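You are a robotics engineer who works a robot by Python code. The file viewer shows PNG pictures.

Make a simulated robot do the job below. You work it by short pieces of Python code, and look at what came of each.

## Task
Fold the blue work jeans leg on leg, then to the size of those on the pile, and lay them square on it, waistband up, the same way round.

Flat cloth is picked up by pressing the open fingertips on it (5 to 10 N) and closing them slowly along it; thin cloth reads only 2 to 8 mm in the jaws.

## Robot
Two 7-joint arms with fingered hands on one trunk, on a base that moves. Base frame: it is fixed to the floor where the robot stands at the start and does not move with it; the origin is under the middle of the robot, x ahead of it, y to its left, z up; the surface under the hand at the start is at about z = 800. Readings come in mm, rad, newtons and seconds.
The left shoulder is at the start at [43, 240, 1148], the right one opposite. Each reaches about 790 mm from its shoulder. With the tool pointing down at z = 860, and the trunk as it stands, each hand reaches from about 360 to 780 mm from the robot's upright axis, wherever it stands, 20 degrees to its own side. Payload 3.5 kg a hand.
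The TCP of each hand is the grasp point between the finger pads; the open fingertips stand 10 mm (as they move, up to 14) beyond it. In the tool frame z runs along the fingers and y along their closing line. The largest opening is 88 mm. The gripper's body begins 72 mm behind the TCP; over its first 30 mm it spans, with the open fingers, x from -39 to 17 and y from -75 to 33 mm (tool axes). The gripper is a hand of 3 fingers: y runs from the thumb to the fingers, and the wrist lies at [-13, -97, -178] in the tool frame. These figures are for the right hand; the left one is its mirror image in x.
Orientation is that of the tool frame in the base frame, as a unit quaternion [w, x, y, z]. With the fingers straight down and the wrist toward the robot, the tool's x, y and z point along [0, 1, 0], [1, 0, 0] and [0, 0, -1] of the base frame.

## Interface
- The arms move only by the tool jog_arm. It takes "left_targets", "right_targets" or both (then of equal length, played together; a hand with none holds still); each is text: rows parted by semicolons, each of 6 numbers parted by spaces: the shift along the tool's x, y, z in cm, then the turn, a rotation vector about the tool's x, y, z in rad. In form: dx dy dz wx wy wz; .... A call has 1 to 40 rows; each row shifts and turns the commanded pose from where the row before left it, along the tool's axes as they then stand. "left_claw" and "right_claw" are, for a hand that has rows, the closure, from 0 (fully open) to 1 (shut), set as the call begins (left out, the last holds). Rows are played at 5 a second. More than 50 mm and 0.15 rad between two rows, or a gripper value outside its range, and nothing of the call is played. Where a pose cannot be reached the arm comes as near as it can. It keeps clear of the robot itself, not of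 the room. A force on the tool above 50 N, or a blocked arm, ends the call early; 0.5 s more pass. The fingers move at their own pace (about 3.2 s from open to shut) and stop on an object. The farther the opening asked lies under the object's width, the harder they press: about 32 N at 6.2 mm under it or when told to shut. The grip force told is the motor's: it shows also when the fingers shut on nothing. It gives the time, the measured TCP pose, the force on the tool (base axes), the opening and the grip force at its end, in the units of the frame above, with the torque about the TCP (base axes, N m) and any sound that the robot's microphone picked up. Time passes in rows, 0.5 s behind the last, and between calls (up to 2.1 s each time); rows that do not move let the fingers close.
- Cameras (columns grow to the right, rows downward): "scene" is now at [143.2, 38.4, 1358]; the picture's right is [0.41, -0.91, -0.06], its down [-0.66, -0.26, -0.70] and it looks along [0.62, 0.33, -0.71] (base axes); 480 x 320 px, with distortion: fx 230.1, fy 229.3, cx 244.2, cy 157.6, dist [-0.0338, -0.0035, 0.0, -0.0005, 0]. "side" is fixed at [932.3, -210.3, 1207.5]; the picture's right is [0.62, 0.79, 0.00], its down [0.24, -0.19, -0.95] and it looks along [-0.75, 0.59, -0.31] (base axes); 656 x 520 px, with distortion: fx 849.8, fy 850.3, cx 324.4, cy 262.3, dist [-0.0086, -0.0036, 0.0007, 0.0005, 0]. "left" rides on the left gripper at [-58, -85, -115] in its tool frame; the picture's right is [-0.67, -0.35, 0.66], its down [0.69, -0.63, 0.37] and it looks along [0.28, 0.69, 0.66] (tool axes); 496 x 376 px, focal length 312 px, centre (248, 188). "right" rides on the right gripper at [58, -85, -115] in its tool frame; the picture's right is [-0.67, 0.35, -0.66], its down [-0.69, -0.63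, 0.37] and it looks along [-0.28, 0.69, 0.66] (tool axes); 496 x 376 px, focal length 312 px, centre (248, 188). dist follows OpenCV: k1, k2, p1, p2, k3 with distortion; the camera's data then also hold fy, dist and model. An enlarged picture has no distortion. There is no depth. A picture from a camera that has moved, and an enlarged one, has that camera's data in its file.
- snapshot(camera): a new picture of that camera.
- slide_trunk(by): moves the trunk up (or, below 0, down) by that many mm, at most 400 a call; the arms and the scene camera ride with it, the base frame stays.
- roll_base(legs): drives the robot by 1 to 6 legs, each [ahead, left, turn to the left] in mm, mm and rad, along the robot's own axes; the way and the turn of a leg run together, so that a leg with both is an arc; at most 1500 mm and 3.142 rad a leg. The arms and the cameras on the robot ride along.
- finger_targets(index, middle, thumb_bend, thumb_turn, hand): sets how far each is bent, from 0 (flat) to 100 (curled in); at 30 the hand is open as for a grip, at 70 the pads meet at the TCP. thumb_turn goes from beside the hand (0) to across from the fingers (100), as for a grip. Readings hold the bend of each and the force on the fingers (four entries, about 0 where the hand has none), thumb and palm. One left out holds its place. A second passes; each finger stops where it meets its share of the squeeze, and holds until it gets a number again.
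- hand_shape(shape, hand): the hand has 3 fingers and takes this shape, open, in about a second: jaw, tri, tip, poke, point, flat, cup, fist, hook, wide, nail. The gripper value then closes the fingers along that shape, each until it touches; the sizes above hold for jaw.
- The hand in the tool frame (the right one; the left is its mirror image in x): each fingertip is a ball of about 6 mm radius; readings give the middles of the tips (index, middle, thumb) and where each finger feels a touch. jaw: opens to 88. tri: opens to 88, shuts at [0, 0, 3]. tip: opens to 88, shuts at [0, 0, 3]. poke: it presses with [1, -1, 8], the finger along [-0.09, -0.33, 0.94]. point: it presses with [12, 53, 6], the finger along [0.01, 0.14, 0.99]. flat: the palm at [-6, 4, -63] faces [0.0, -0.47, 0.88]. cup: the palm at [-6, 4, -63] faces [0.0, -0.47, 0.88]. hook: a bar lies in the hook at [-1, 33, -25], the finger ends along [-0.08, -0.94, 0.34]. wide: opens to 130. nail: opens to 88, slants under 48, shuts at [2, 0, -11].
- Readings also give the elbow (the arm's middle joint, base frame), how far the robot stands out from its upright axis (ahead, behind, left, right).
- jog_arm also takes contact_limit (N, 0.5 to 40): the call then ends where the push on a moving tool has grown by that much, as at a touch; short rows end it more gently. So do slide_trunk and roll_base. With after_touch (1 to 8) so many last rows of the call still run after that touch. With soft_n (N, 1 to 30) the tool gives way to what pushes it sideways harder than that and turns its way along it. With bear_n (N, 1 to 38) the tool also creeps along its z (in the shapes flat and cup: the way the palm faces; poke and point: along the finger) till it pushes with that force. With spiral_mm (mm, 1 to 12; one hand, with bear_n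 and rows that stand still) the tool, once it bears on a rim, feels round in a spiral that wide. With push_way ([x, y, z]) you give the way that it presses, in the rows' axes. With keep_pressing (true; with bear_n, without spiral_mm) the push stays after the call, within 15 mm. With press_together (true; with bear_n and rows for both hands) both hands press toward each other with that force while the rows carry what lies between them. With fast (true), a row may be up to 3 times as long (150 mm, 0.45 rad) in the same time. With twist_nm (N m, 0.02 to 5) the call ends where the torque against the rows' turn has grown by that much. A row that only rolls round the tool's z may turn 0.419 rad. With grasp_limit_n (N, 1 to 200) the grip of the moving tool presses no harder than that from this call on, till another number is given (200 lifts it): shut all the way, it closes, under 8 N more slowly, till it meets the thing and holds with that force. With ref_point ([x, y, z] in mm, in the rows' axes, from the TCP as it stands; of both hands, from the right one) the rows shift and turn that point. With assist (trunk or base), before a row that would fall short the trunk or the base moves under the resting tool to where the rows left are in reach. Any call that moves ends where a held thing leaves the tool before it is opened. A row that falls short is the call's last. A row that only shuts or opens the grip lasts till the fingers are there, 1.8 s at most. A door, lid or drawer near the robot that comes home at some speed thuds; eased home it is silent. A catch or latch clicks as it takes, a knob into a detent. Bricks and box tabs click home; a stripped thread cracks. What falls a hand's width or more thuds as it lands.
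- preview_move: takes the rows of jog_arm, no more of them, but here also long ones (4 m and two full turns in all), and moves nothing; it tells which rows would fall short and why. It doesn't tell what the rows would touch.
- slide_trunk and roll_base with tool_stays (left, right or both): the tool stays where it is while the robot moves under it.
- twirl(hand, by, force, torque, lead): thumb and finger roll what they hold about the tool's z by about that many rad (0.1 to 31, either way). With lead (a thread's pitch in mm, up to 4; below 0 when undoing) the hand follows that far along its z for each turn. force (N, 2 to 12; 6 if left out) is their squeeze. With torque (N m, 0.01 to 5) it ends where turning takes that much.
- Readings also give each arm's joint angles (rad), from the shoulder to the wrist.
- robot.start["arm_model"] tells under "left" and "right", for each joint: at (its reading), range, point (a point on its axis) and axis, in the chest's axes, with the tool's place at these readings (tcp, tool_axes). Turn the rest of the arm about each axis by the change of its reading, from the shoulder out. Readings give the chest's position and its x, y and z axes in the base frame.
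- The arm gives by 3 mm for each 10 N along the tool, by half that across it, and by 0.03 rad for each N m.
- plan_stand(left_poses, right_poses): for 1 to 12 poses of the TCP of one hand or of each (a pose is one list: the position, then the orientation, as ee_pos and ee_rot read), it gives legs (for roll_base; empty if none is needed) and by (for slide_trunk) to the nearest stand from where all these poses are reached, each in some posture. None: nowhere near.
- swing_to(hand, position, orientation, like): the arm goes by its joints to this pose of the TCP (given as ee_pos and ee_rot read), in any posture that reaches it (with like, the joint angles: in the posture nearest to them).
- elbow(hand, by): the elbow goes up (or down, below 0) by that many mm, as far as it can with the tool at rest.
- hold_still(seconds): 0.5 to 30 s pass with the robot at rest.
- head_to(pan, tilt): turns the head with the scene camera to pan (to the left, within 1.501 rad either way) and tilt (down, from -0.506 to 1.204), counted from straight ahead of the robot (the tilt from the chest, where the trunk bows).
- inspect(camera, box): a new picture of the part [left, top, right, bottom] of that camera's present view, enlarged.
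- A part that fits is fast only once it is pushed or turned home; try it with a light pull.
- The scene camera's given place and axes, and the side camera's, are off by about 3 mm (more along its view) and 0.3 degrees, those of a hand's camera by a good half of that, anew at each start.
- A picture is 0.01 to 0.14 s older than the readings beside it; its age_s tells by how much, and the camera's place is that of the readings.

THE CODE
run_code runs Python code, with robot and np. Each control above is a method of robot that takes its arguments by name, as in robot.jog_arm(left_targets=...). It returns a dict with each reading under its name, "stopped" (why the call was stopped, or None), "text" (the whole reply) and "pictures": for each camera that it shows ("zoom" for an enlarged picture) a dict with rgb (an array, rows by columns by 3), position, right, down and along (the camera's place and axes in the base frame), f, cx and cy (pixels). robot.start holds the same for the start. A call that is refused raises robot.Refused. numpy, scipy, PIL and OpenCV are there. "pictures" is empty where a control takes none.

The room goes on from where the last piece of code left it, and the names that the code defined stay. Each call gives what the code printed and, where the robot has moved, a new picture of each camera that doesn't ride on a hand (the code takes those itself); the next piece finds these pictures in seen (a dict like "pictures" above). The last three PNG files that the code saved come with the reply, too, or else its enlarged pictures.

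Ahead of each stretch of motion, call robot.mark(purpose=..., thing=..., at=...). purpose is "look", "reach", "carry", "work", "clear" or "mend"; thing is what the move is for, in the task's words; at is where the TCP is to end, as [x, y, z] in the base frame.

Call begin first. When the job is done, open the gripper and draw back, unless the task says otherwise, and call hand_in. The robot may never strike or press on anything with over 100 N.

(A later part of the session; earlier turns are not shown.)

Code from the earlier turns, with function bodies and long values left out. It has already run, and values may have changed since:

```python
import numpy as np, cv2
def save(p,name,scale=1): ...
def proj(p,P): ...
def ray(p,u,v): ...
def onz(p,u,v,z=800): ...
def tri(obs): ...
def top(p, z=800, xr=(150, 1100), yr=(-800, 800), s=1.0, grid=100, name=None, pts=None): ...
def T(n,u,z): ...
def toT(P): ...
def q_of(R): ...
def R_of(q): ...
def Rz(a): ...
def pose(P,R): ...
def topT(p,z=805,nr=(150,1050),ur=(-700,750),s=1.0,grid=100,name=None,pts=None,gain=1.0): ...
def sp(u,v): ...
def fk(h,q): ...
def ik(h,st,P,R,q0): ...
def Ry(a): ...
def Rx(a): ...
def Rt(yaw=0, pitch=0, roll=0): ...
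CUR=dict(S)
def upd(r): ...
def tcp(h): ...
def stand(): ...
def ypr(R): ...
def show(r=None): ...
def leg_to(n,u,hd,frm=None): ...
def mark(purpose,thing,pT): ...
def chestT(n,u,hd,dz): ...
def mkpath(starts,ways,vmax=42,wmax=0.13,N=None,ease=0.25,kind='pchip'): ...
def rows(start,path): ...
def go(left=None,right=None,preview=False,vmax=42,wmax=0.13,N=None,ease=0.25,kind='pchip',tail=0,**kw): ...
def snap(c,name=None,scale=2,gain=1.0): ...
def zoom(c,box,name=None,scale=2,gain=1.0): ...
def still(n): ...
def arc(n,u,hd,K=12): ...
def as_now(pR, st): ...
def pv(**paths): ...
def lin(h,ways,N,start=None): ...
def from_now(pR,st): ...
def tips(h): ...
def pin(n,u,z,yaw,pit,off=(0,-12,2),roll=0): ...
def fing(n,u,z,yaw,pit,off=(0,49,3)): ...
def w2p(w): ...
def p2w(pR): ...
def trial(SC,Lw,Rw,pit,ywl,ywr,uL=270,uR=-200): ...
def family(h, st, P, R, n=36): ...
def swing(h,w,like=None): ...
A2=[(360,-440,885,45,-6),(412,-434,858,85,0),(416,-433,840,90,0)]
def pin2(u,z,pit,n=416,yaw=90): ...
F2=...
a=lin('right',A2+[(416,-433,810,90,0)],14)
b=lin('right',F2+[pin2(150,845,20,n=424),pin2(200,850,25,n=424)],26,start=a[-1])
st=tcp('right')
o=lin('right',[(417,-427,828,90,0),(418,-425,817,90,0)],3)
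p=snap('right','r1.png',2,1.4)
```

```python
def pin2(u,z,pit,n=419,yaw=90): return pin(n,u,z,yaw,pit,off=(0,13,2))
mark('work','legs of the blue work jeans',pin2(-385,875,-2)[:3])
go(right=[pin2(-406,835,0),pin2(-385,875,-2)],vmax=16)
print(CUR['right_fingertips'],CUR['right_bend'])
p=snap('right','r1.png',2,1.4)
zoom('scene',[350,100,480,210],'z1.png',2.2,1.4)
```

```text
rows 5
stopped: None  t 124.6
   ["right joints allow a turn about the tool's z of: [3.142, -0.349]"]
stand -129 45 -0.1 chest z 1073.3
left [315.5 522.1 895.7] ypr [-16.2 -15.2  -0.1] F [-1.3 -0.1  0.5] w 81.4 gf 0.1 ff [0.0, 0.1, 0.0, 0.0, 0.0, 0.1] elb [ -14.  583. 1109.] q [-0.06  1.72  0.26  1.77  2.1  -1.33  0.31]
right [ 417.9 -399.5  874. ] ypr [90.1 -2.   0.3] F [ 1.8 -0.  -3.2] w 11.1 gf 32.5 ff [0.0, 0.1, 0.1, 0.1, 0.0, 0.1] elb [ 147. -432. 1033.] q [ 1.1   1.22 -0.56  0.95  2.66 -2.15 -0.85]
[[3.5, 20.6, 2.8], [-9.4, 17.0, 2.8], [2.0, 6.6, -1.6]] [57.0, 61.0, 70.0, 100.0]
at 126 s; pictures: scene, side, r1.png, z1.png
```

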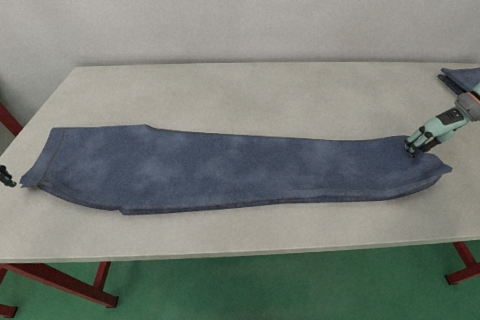

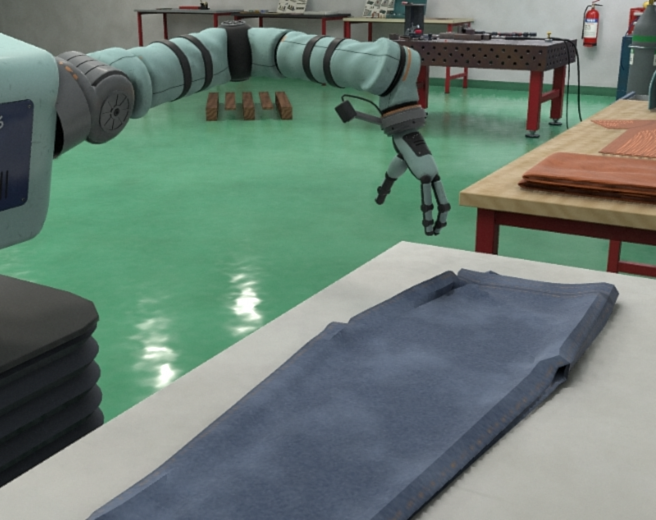

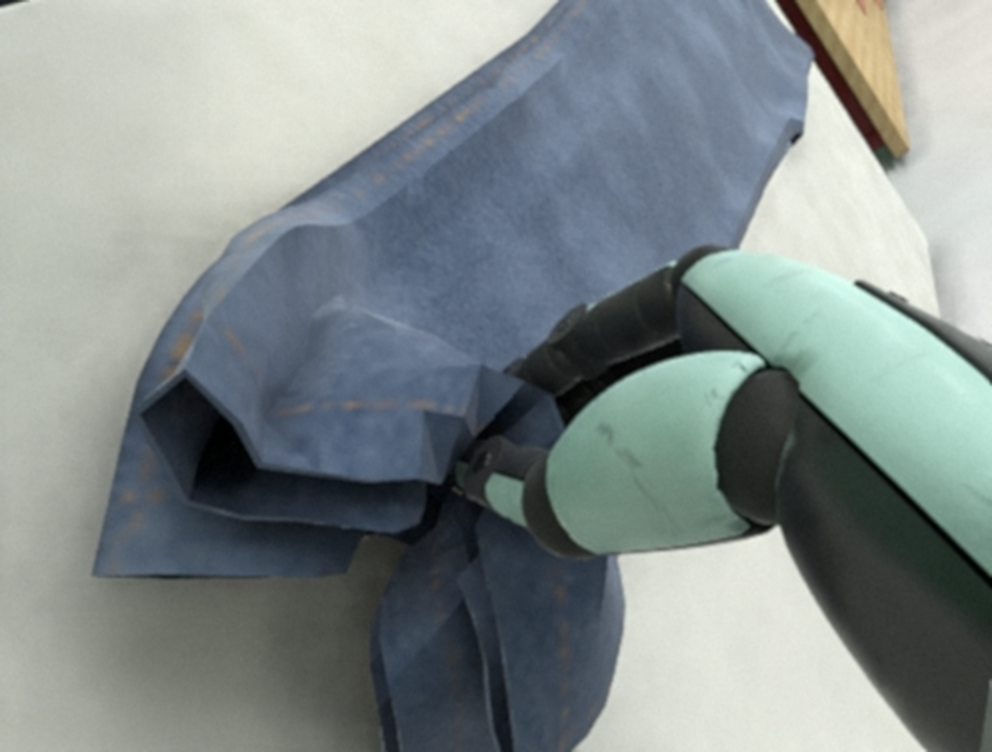

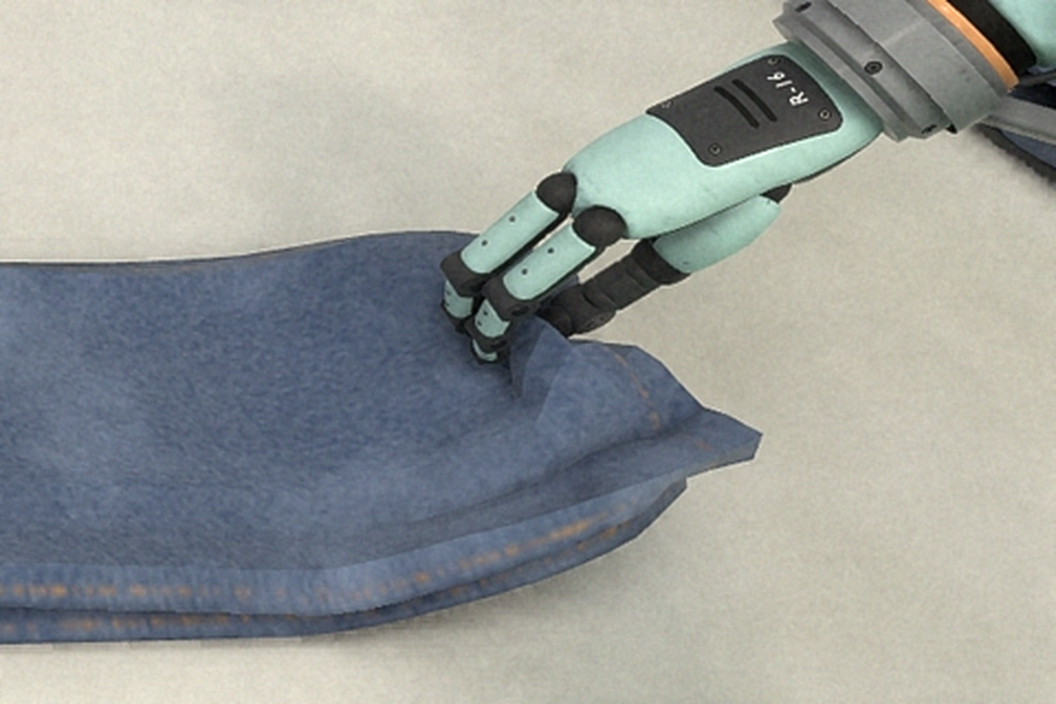

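```python
F2=[pin2(-330,938,-6),pin2(-245,992,-12),pin2(-160,1012,-17),pin2(-75,985,-22),pin2(15,910,-25)]
a=lin('right',F2+[pin2(76,842,-25)],20); pv(right=a)
mark('work','legs of the blue work jeans',F2[-1][:3])
go(right=F2,vmax=26,kind='cubic')
p=snap('scene','s1.png',2.5,1.3); snap('right','r1.png',2,1.4); snap('side','sd.png',1.6,1.2)
```

```text
every row is in reach
rows 22
stopped: None  t 133.3
   ["right joints allow a turn about the tool's z of: [2.443, -0.873]"]
stand -129 45 -0.1 chest z 1073.3
left [315.6 522.9 895.1] ypr [-16.2 -15.2  -0.1] F [-1.1 -0.3  0.4] w 81.4 gf 0.1 ff [0.0, 0.0, 0.0, 0.0, 0.0, 0.0] elb [ -16.  583. 1109.] q [-0.06  1.72  0.27  1.78  2.1  -1.33  0.31]
right [420.6   3.8 914.7] ypr [ 89.6 -25.4  -0.3] F [0.  0.5 0.8] w 6.0 gf 31.8 ff [0.0, 0.0, 0.0, 0.1, 0.0, 0.0] elb [ 269. -243. 1069.] q [ 1.66  0.61 -1.03  1.37  2.18 -1.92  0.14]
at 135 s; pictures: scene, side, s1.png, r1.png, sd.png
```

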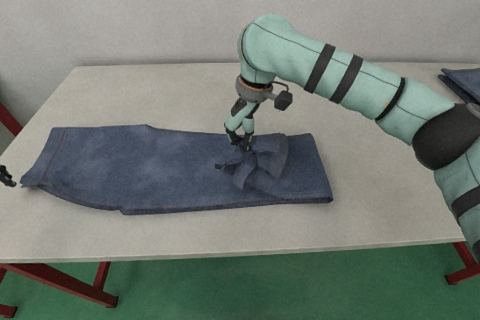

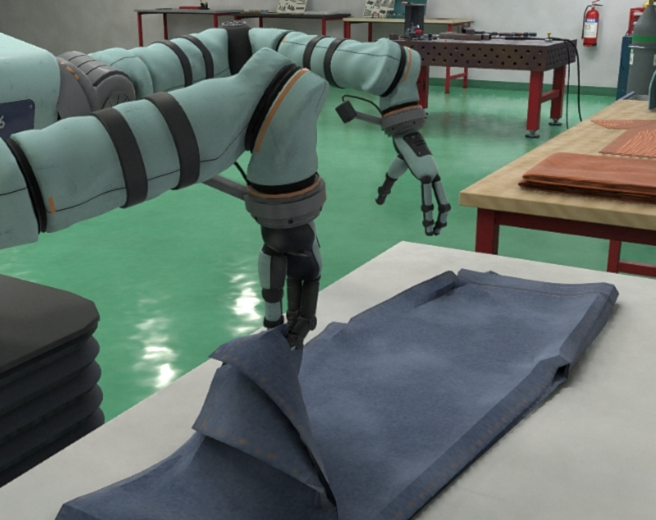

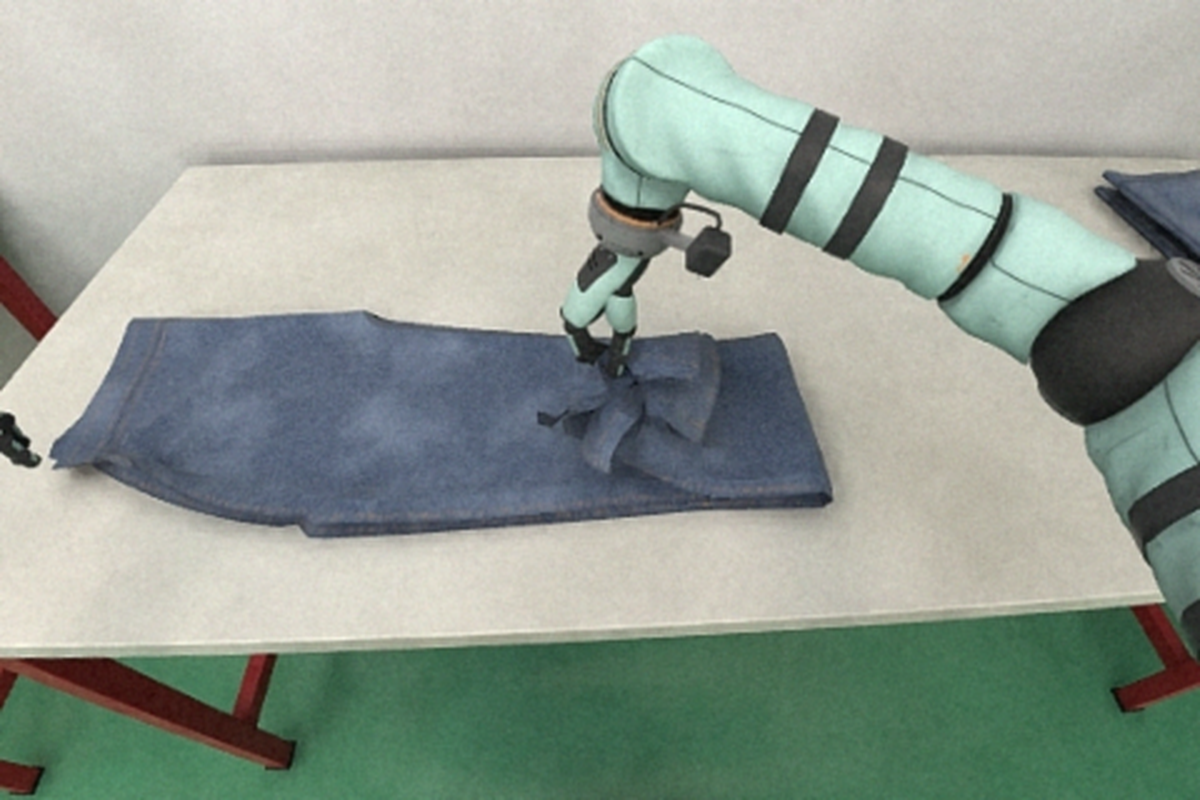

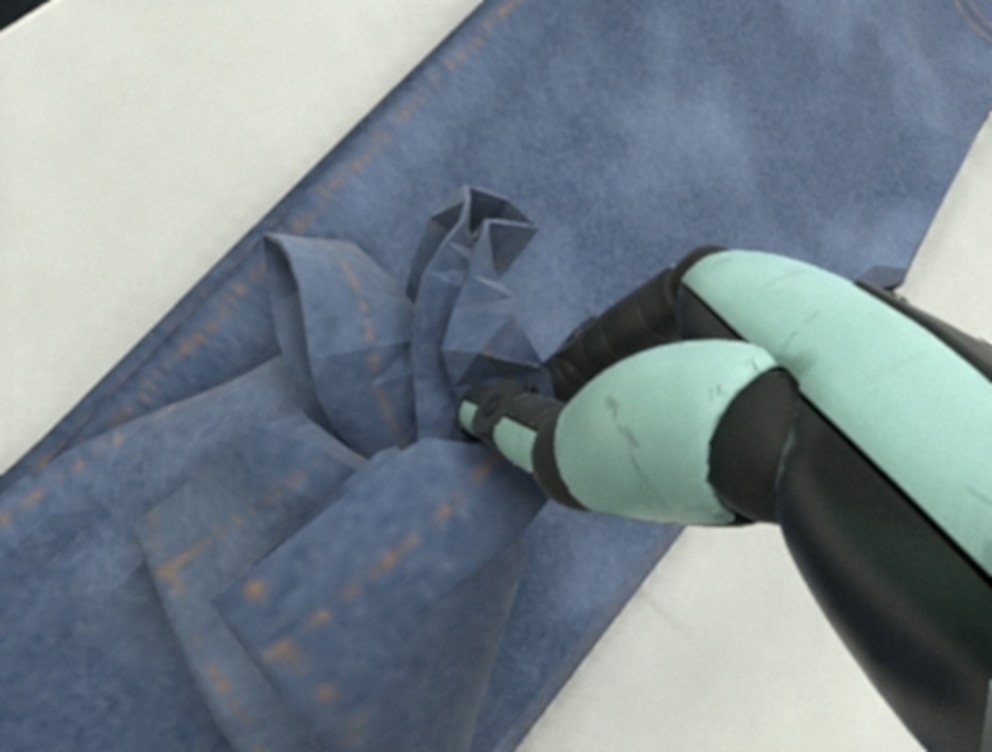

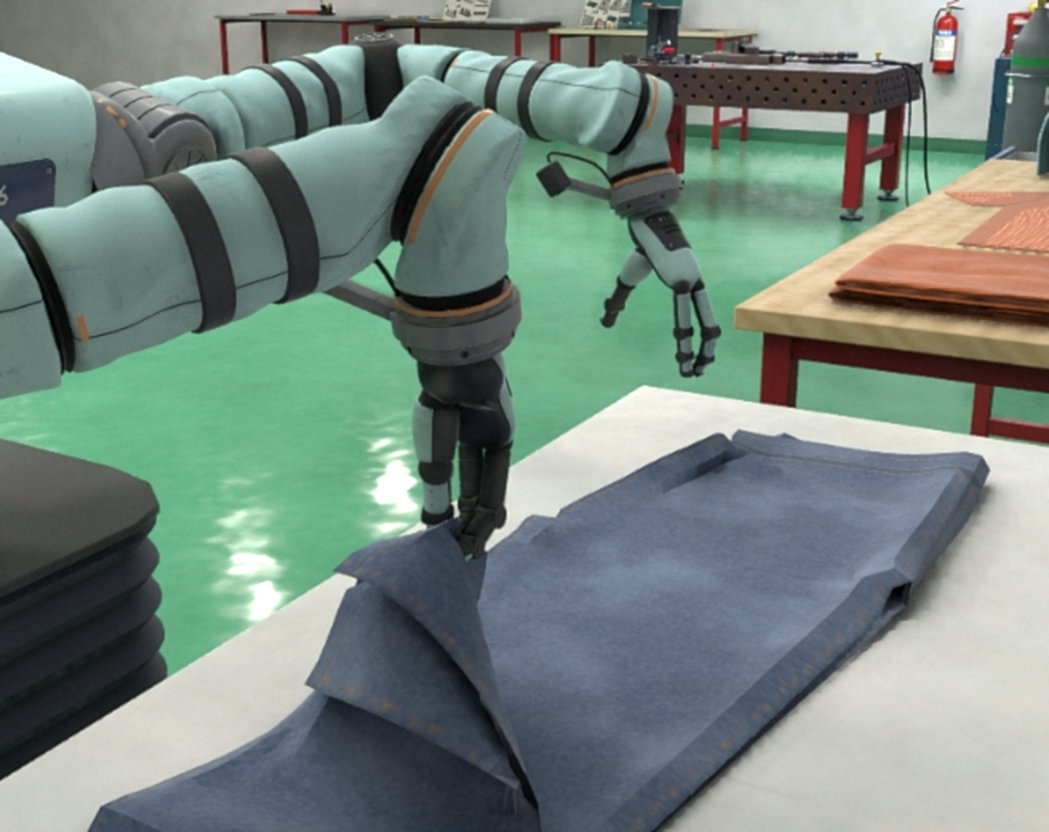

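```python
p=snap('scene'); topT(p,z=815,name='t0.png',gain=1.4,nr=(250,700),ur=(-300,650),s=1.5,grid=50)
zoom('scene',[200,110,350,210],'z1.png',2.6,1.5)
print(CUR['right_fingertips'],np.round(tips('right')))
```

```text
[[-1.5, 21.1, 2.7], [-9.3, 2.8, -2.1], [10.4, 16.4, -4.9]] [[422.  22. 903.]
 [430.   7. 915.]
 [410.  21. 912.]]
at 139 s; pictures: t0.png, z1.png
```

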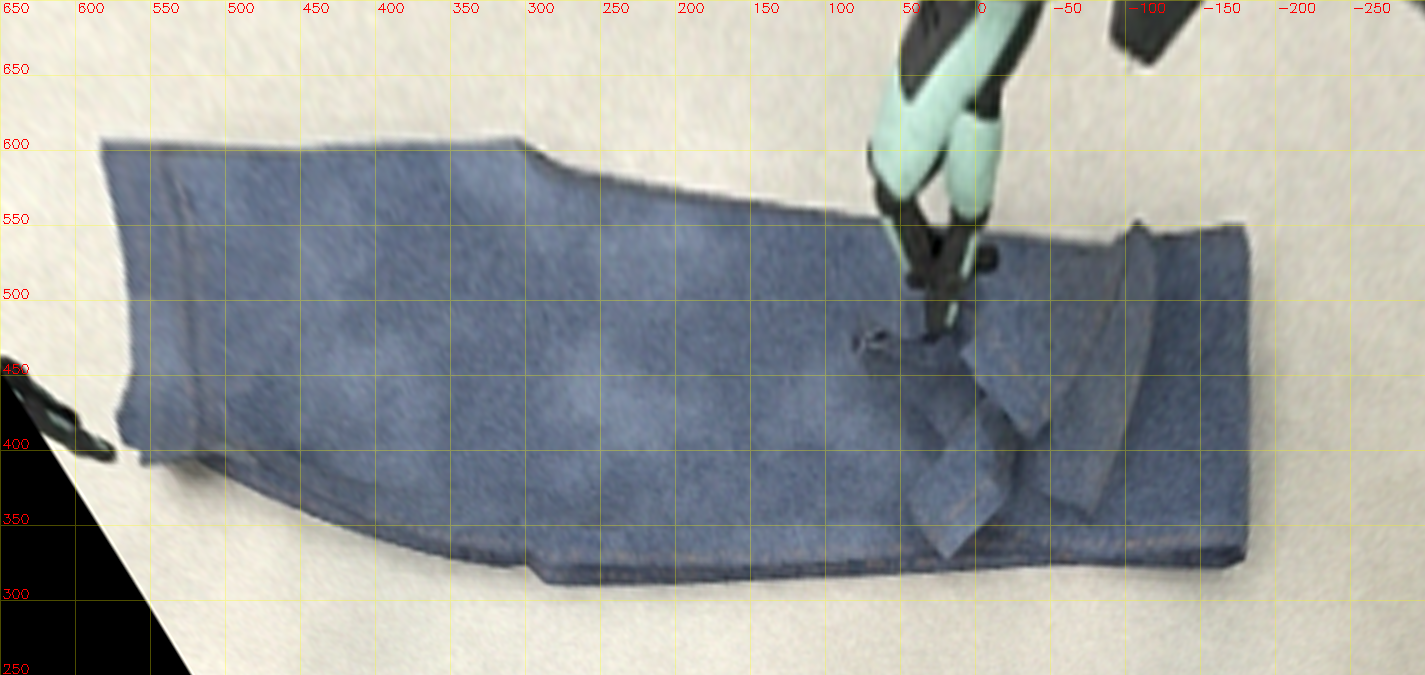

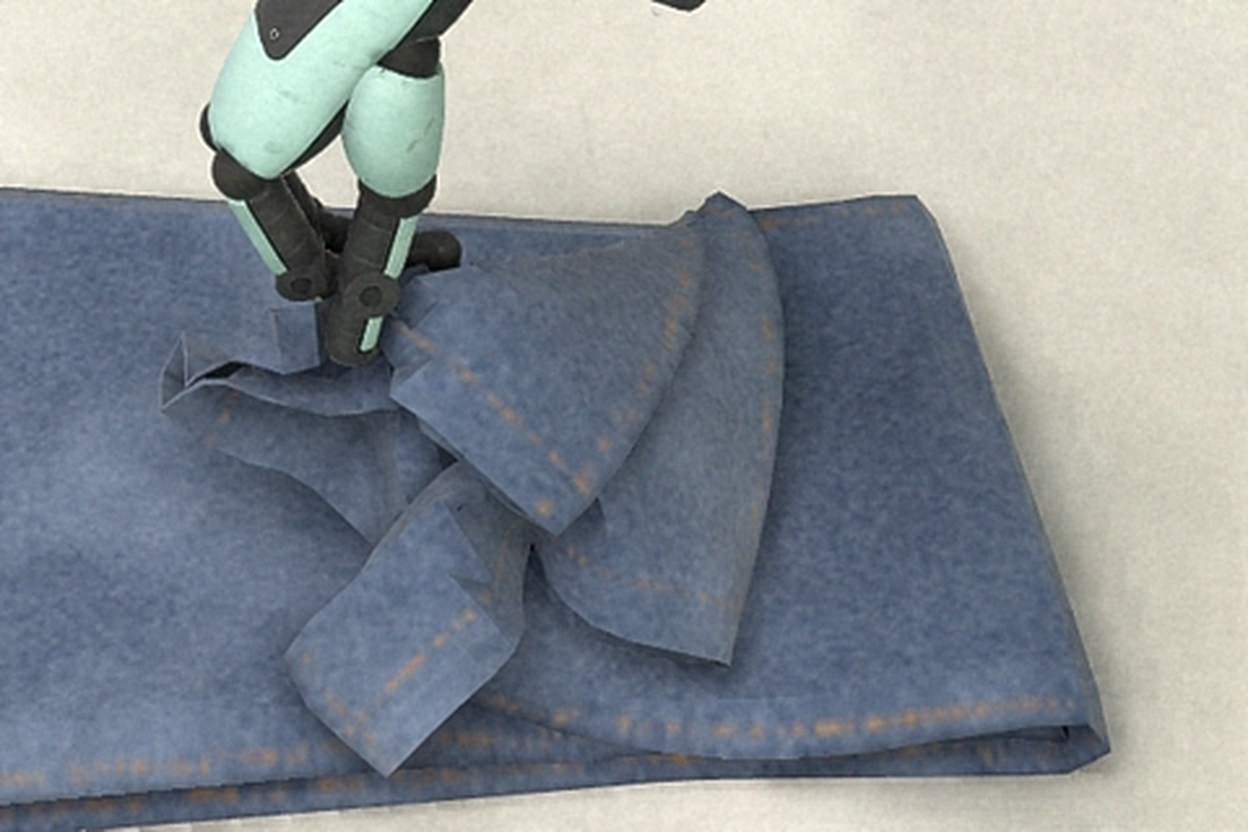

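```python
def pin2(u,z,pit,n=419,yaw=90): return pin(n,u,z,yaw,pit,off=(0,18,0))
F2=[pin2(55,870,-22),pin2(88,832,-15)]
mark('work','legs of the blue work jeans',F2[-1][:3])
go(right=F2,vmax=18,tail=1)
p=snap('scene'); topT(p,z=815,name='t0.png',gain=1.4,nr=(250,700),ur=(-300,650),s=1.5,grid=50)
zoom('scene',[170,110,340,220],'z1.png',2.6,1.5); snap('side','sd.png',1.6,1.2)
```

```text
rows 7
stopped: None  t 141.0
   ["right joints allow a turn about the tool's z of: [2.443, -0.873]"]
stand -129 45 -0.1 chest z 1073.3
left [315.5 522.8 895.1] ypr [-16.2 -15.2  -0.1] F [-1.1 -0.3  0.3] w 81.4 gf 0.1 ff [0.0, 0.0, 0.0, 0.1, 0.1, 0.0] elb [ -16.  583. 1109.] q [-0.06  1.72  0.27  1.78  2.1  -1.33  0.31]
right [418.6  70.9 836.6] ypr [ 90.1 -14.9   0.2] F [ 1.  -0.8  0.5] w 0.0 gf 32.2 ff [0.0, 0.1, 0.1, 0.0, 0.0, 0.0] elb [ 263. -212. 1003.] q [ 1.48  0.44 -0.98  1.28  1.92 -1.66 -0.02]
at 143 s; pictures: scene, side, t0.png, z1.png, sd.png
```

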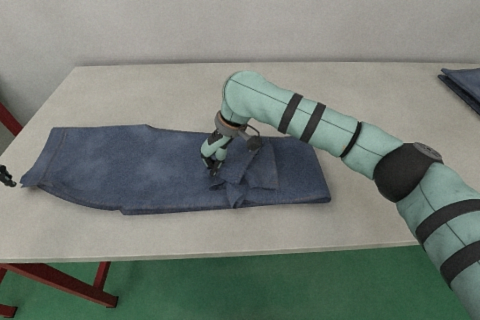

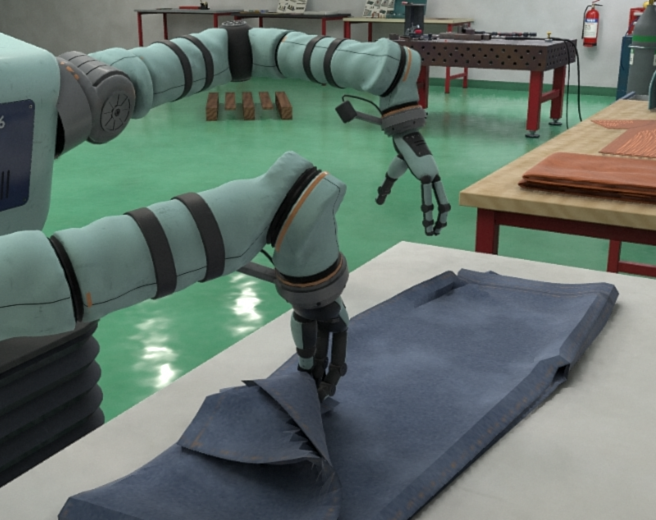

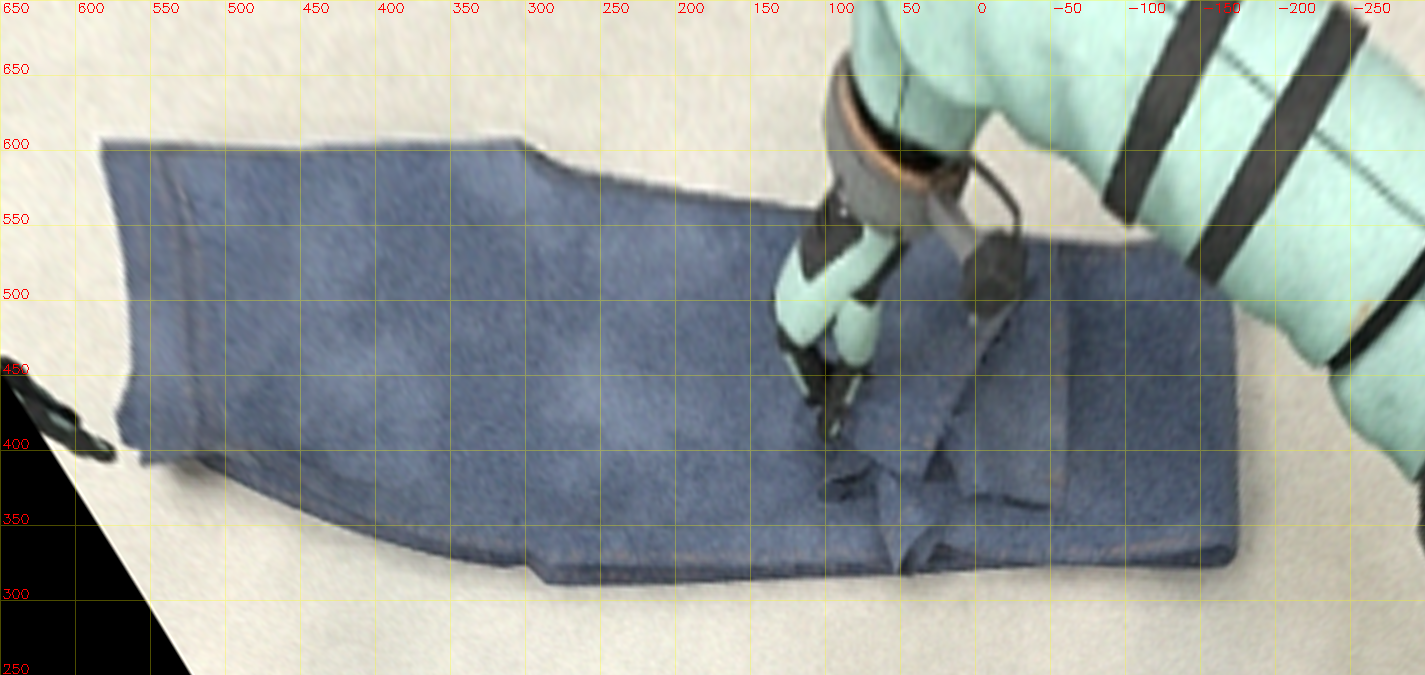

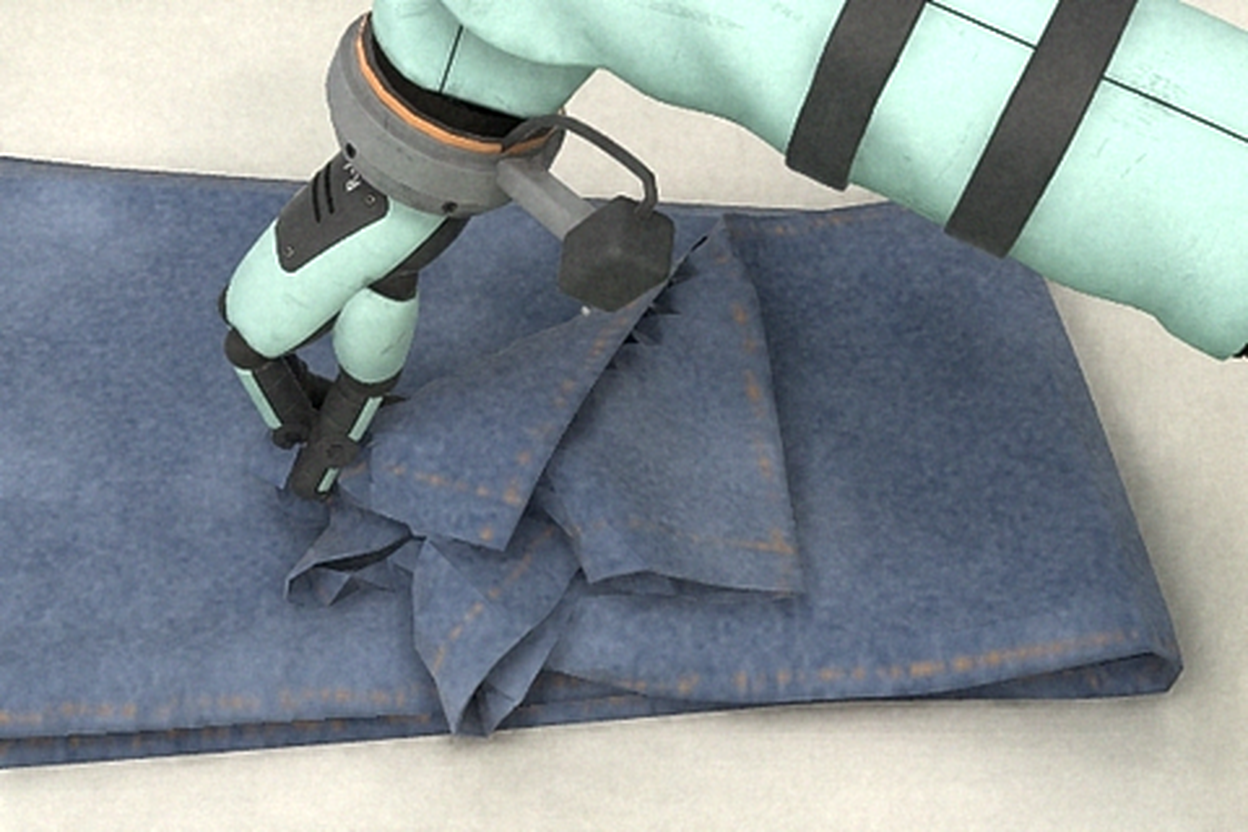

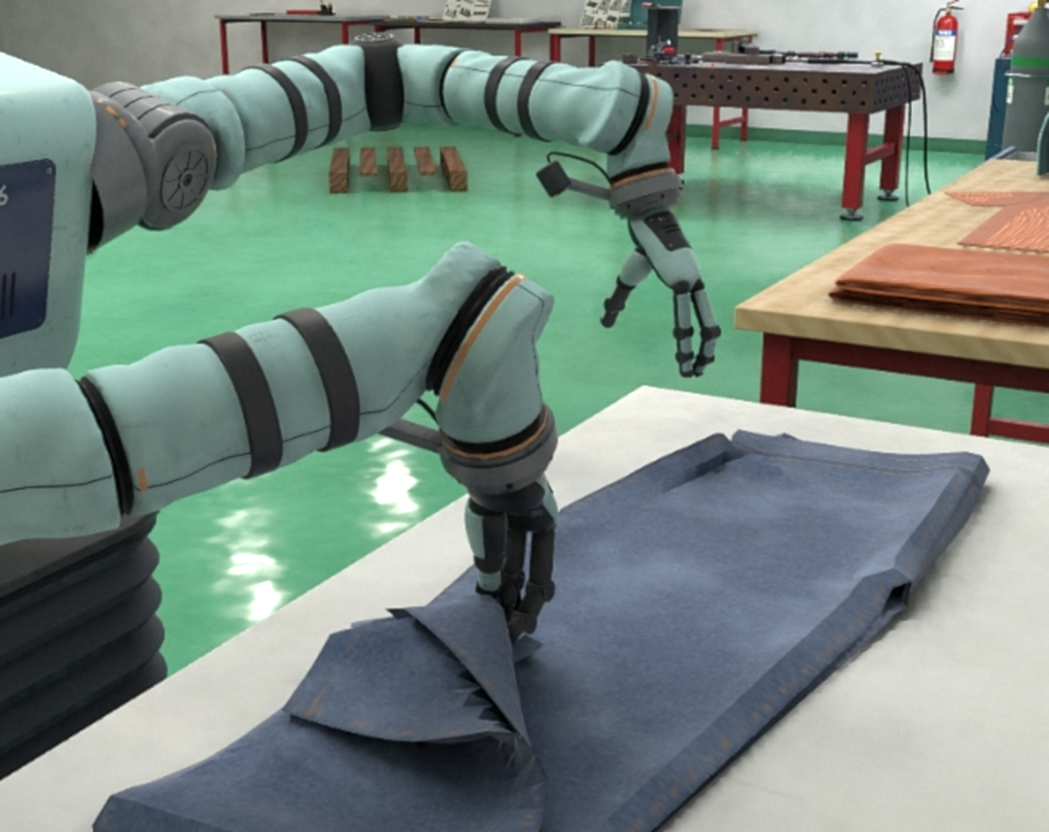

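```python
mark('clear','legs of the blue work jeans',(380,0,925))
pr,_=tcp('right')
go(right=[(pr[0],pr[1]+14,pr[2]+6,90,-10)],N=7,ease=0,right_claw=0.5)
go(right=[(415,95,885,88,-5),(360,-20,930,65,5),(330,-90,915,55,10)],vmax=35)
p=snap('scene'); topT(p,z=820,name='t0.png',gain=1.4,nr=(250,700),ur=(-300,650),s=1.5,grid=50)
Za=zoom('scene',[170,110,340,220],'z1.png',2.6,1.5); Zb=zoom('side',[40,320,420,520],'z2.png',1.8,1.5)
```

```text
rows 7
stopped: None  t 145.6
   ["right joints allow a turn about the tool's z of: [2.443, -0.873]"]
stand -129 45 -0.1 chest z 1073.6
left [315.6 522.9 895.1] ypr [-16.2 -15.2  -0.1] F [-1.4 -0.2  0.5] w 81.4 gf 0.1 ff [0.0, 0.0, 0.1, 0.0, 0.0, 0.0] elb [ -15.  582. 1109.] q [-0.06  1.72  0.26  1.78  2.1  -1.33  0.31]
right [418.5  84.3 842.7] ypr [ 90.  -10.3  -0.1] F [ 0.3 -1.  -0.7] w 41.0 gf 0.0 ff [0.0, 0.0, 0.0, 0.0, 0.0, 0.0] elb [ 261. -211.  994.] q [ 1.45  0.43 -0.92  1.29  1.9  -1.62 -0.05]
rows 11
stopped: None  t 148.4
   ["right joints allow a turn about the tool's z of: [1.396, -1.92]"]
stand -129 45 -0.1 chest z 1073.3
left [315.2 522.5 895.3] ypr [-16.2 -15.2  -0.1] F [-1.5  0.3  0.4] w 81.4 gf 0.1 ff [0.0, 0.0, 0.0, 0.1, 0.1, 0.0] elb [ -14.  583. 1109.] q [-0.06  1.72  0.26  1.77  2.11 -1.33  0.31]
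right [330.1 -90.1 914.1] ypr [54.9 10.1  0.2] F [0.7 0.3 0.7] w 44.0 gf 0.2 ff [0.1, 0.1, 0.0, 0.1, 0.0, 0.0] elb [ 123. -440.  999.] q [ 0.91  1.2  -0.49  2.27  1.66 -1.22  0.54]
at 151 s; pictures: scene, side, t0.png, z1.png, z2.png
```

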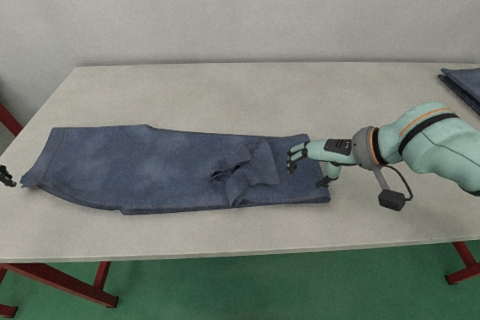

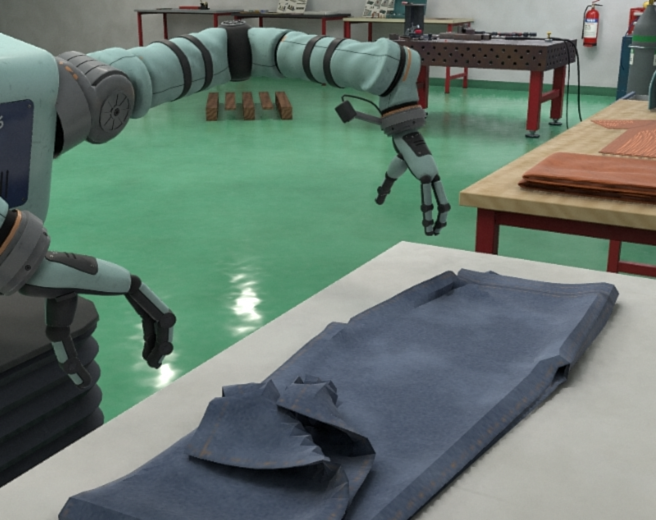

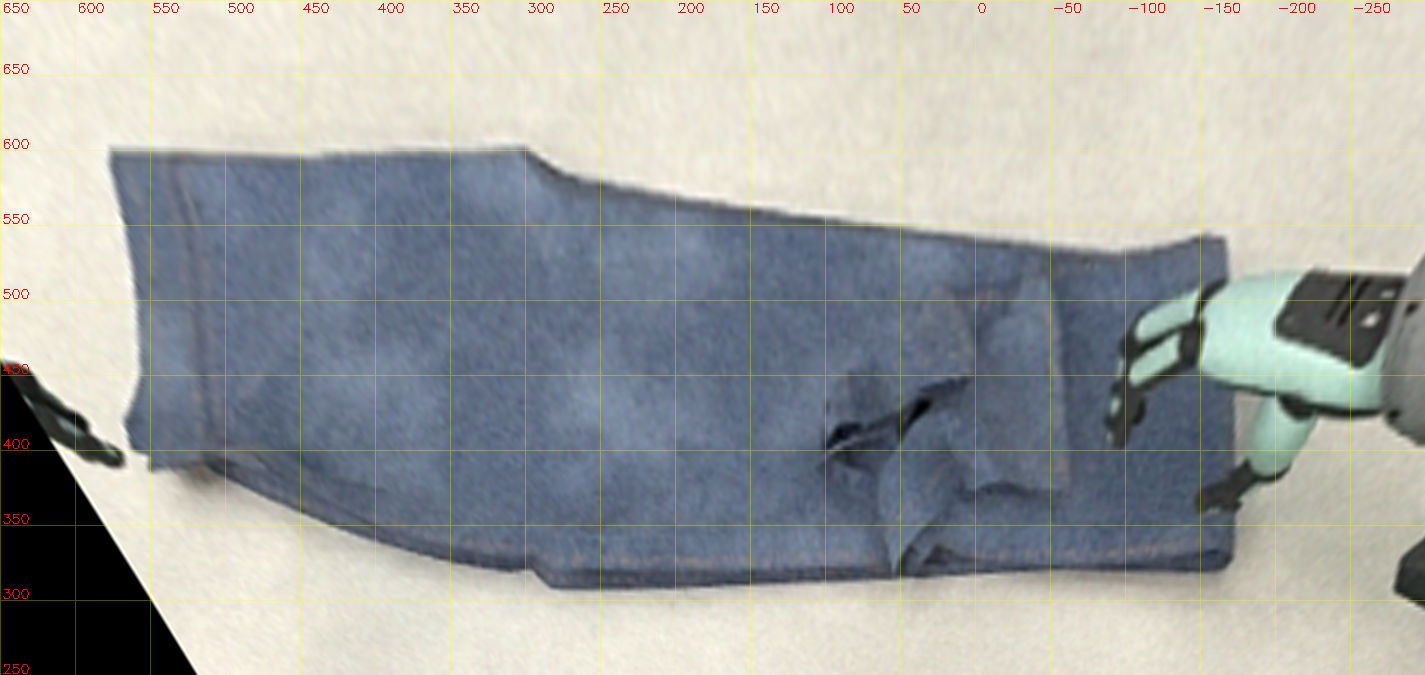

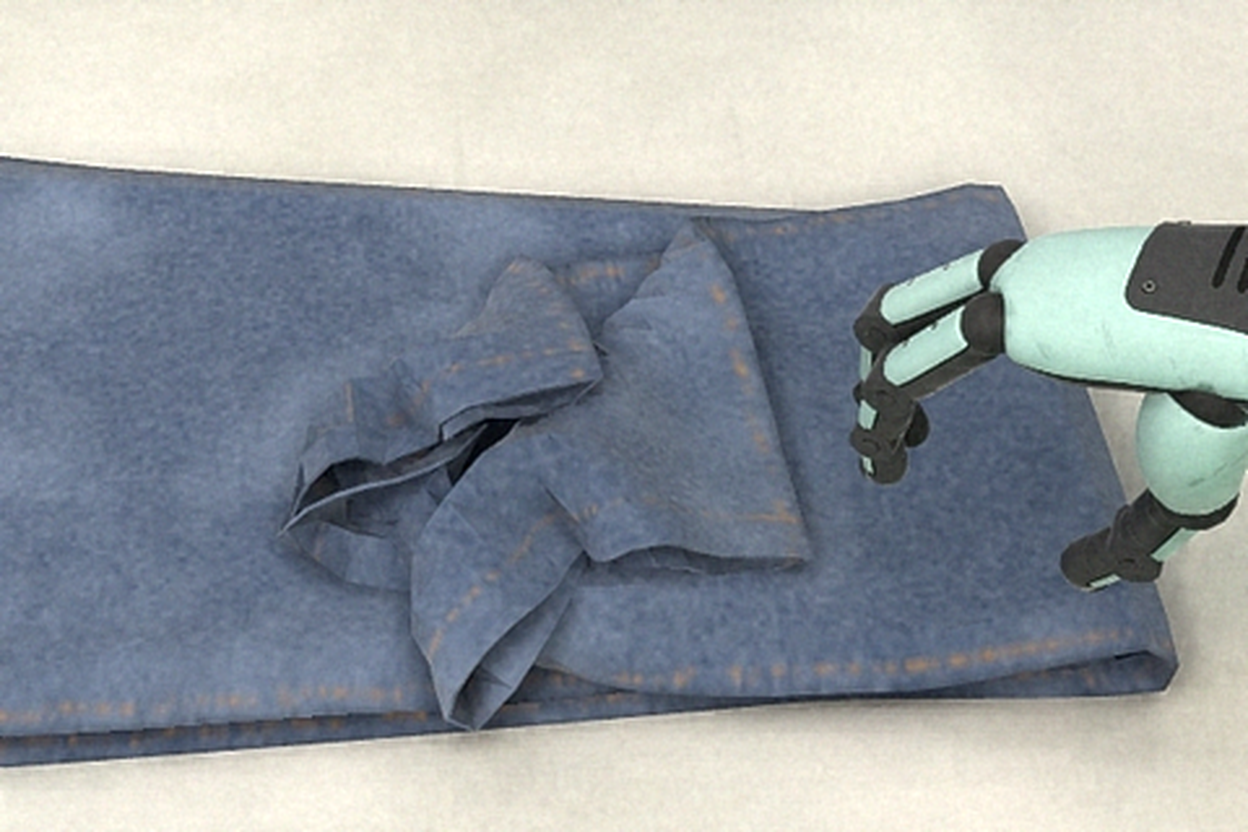

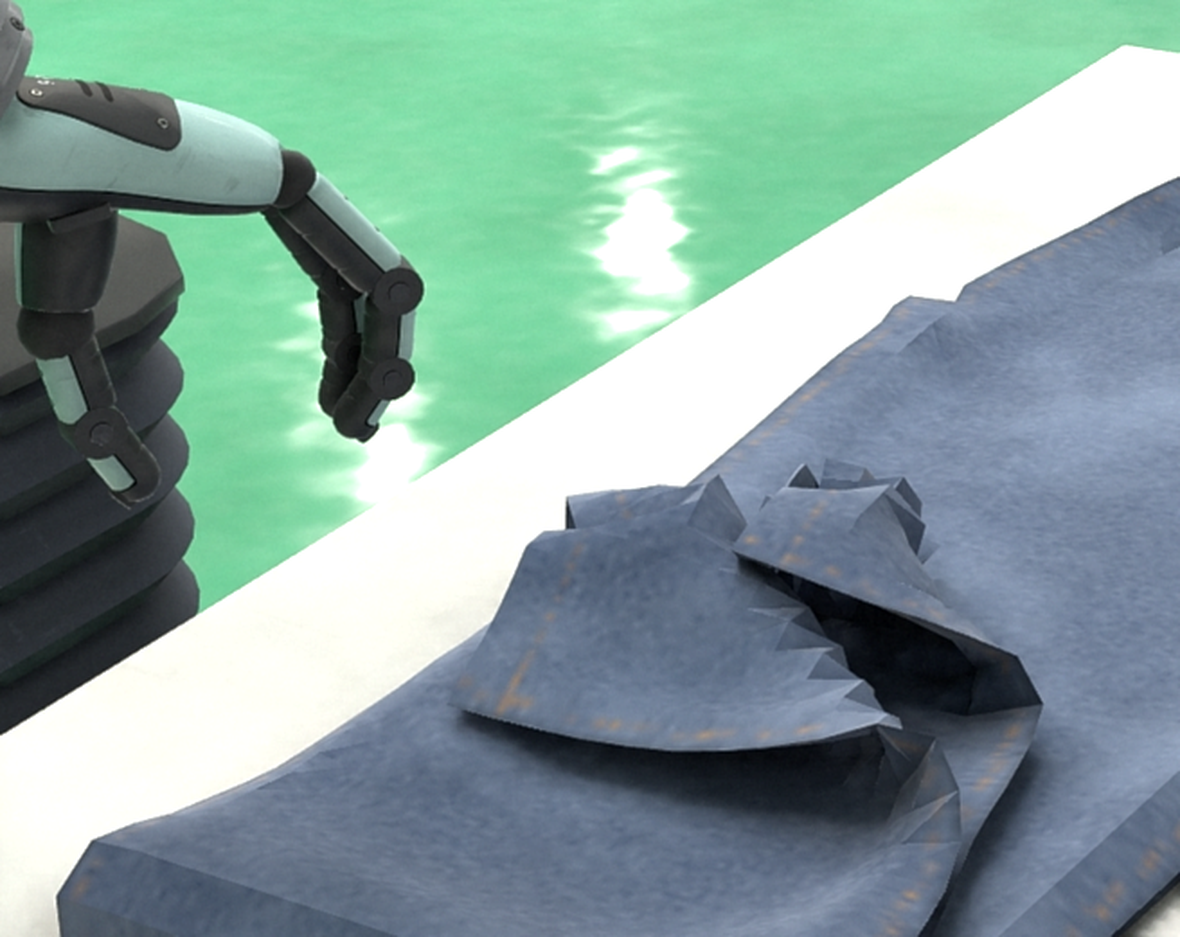

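```python
def thumb(n,u,z,yaw,pit,roll=0): return pin(n,u,z,yaw,pit,off=(0,-50,1),roll=roll)
W=[thumb(385,-105,850,62,30),thumb(408,-80,826,62,35),thumb(427,-42,824,62,35),thumb(455,12,828,62,35),thumb(483,70,834,62,35),thumb(502,125,832,62,35),thumb(510,155,838,62,35),thumb(490,150,885,62,25)]
r=go(right=W,preview=True,vmax=18)
if 'every row' in r['text']:
    mark('mend','hems of the blue work jeans',W[-2][:3])
    go(right=W,vmax=18,ease=0.12,right_claw=0.0)
    p=snap('scene'); topT(p,z=820,name='t0.png',gain=1.4,nr=(250,700),ur=(-300,650),s=1.5,grid=50)
    Za=zoom('scene',[150,110,340,220],'z1.png',2.6,1.5); Zb=zoom('side',[40,300,460,520],'z2.png',1.8,1.3)
```

```text
rows 30
every row is in reach
right fingertips at the last pose, as now bent (base frame): [[394.0, 400.0, 917.0], [408.0, 399.0, 917.0], [394.0, 348.0, 893.0]]
rows 27
stopped: None  t 158.9
   ["right joints allow a turn about the tool's z of: [1.745, -0.698]"]
stand -129 45 -0.1 chest z 1073.5
left [315.6 522.8 895.2] ypr [-16.2 -15.2  -0.1] F [-0.7  0.3 -0.1] w 81.4 gf 0.2 ff [0.0, 0.1, 0.0, 0.0, 0.1, 0.0] elb [ -15.  582. 1109.] q [-0.06  1.72  0.26  1.78  2.1  -1.33  0.31]
right [510.7 190.8 907.9] ypr [62.  24.9 -0.1] F [ 2.1 -0.9 -0.8] w 80.6 gf 0.0 ff [0.0, 0.0, 0.1, 0.0, 0.1, 0.0] elb [ 251. -165.  965.] q [ 1.39  0.23 -0.67  1.14  1.36 -0.94  0.01]
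at 162 s; pictures: scene, side, t0.png, z1.png, z2.png
```

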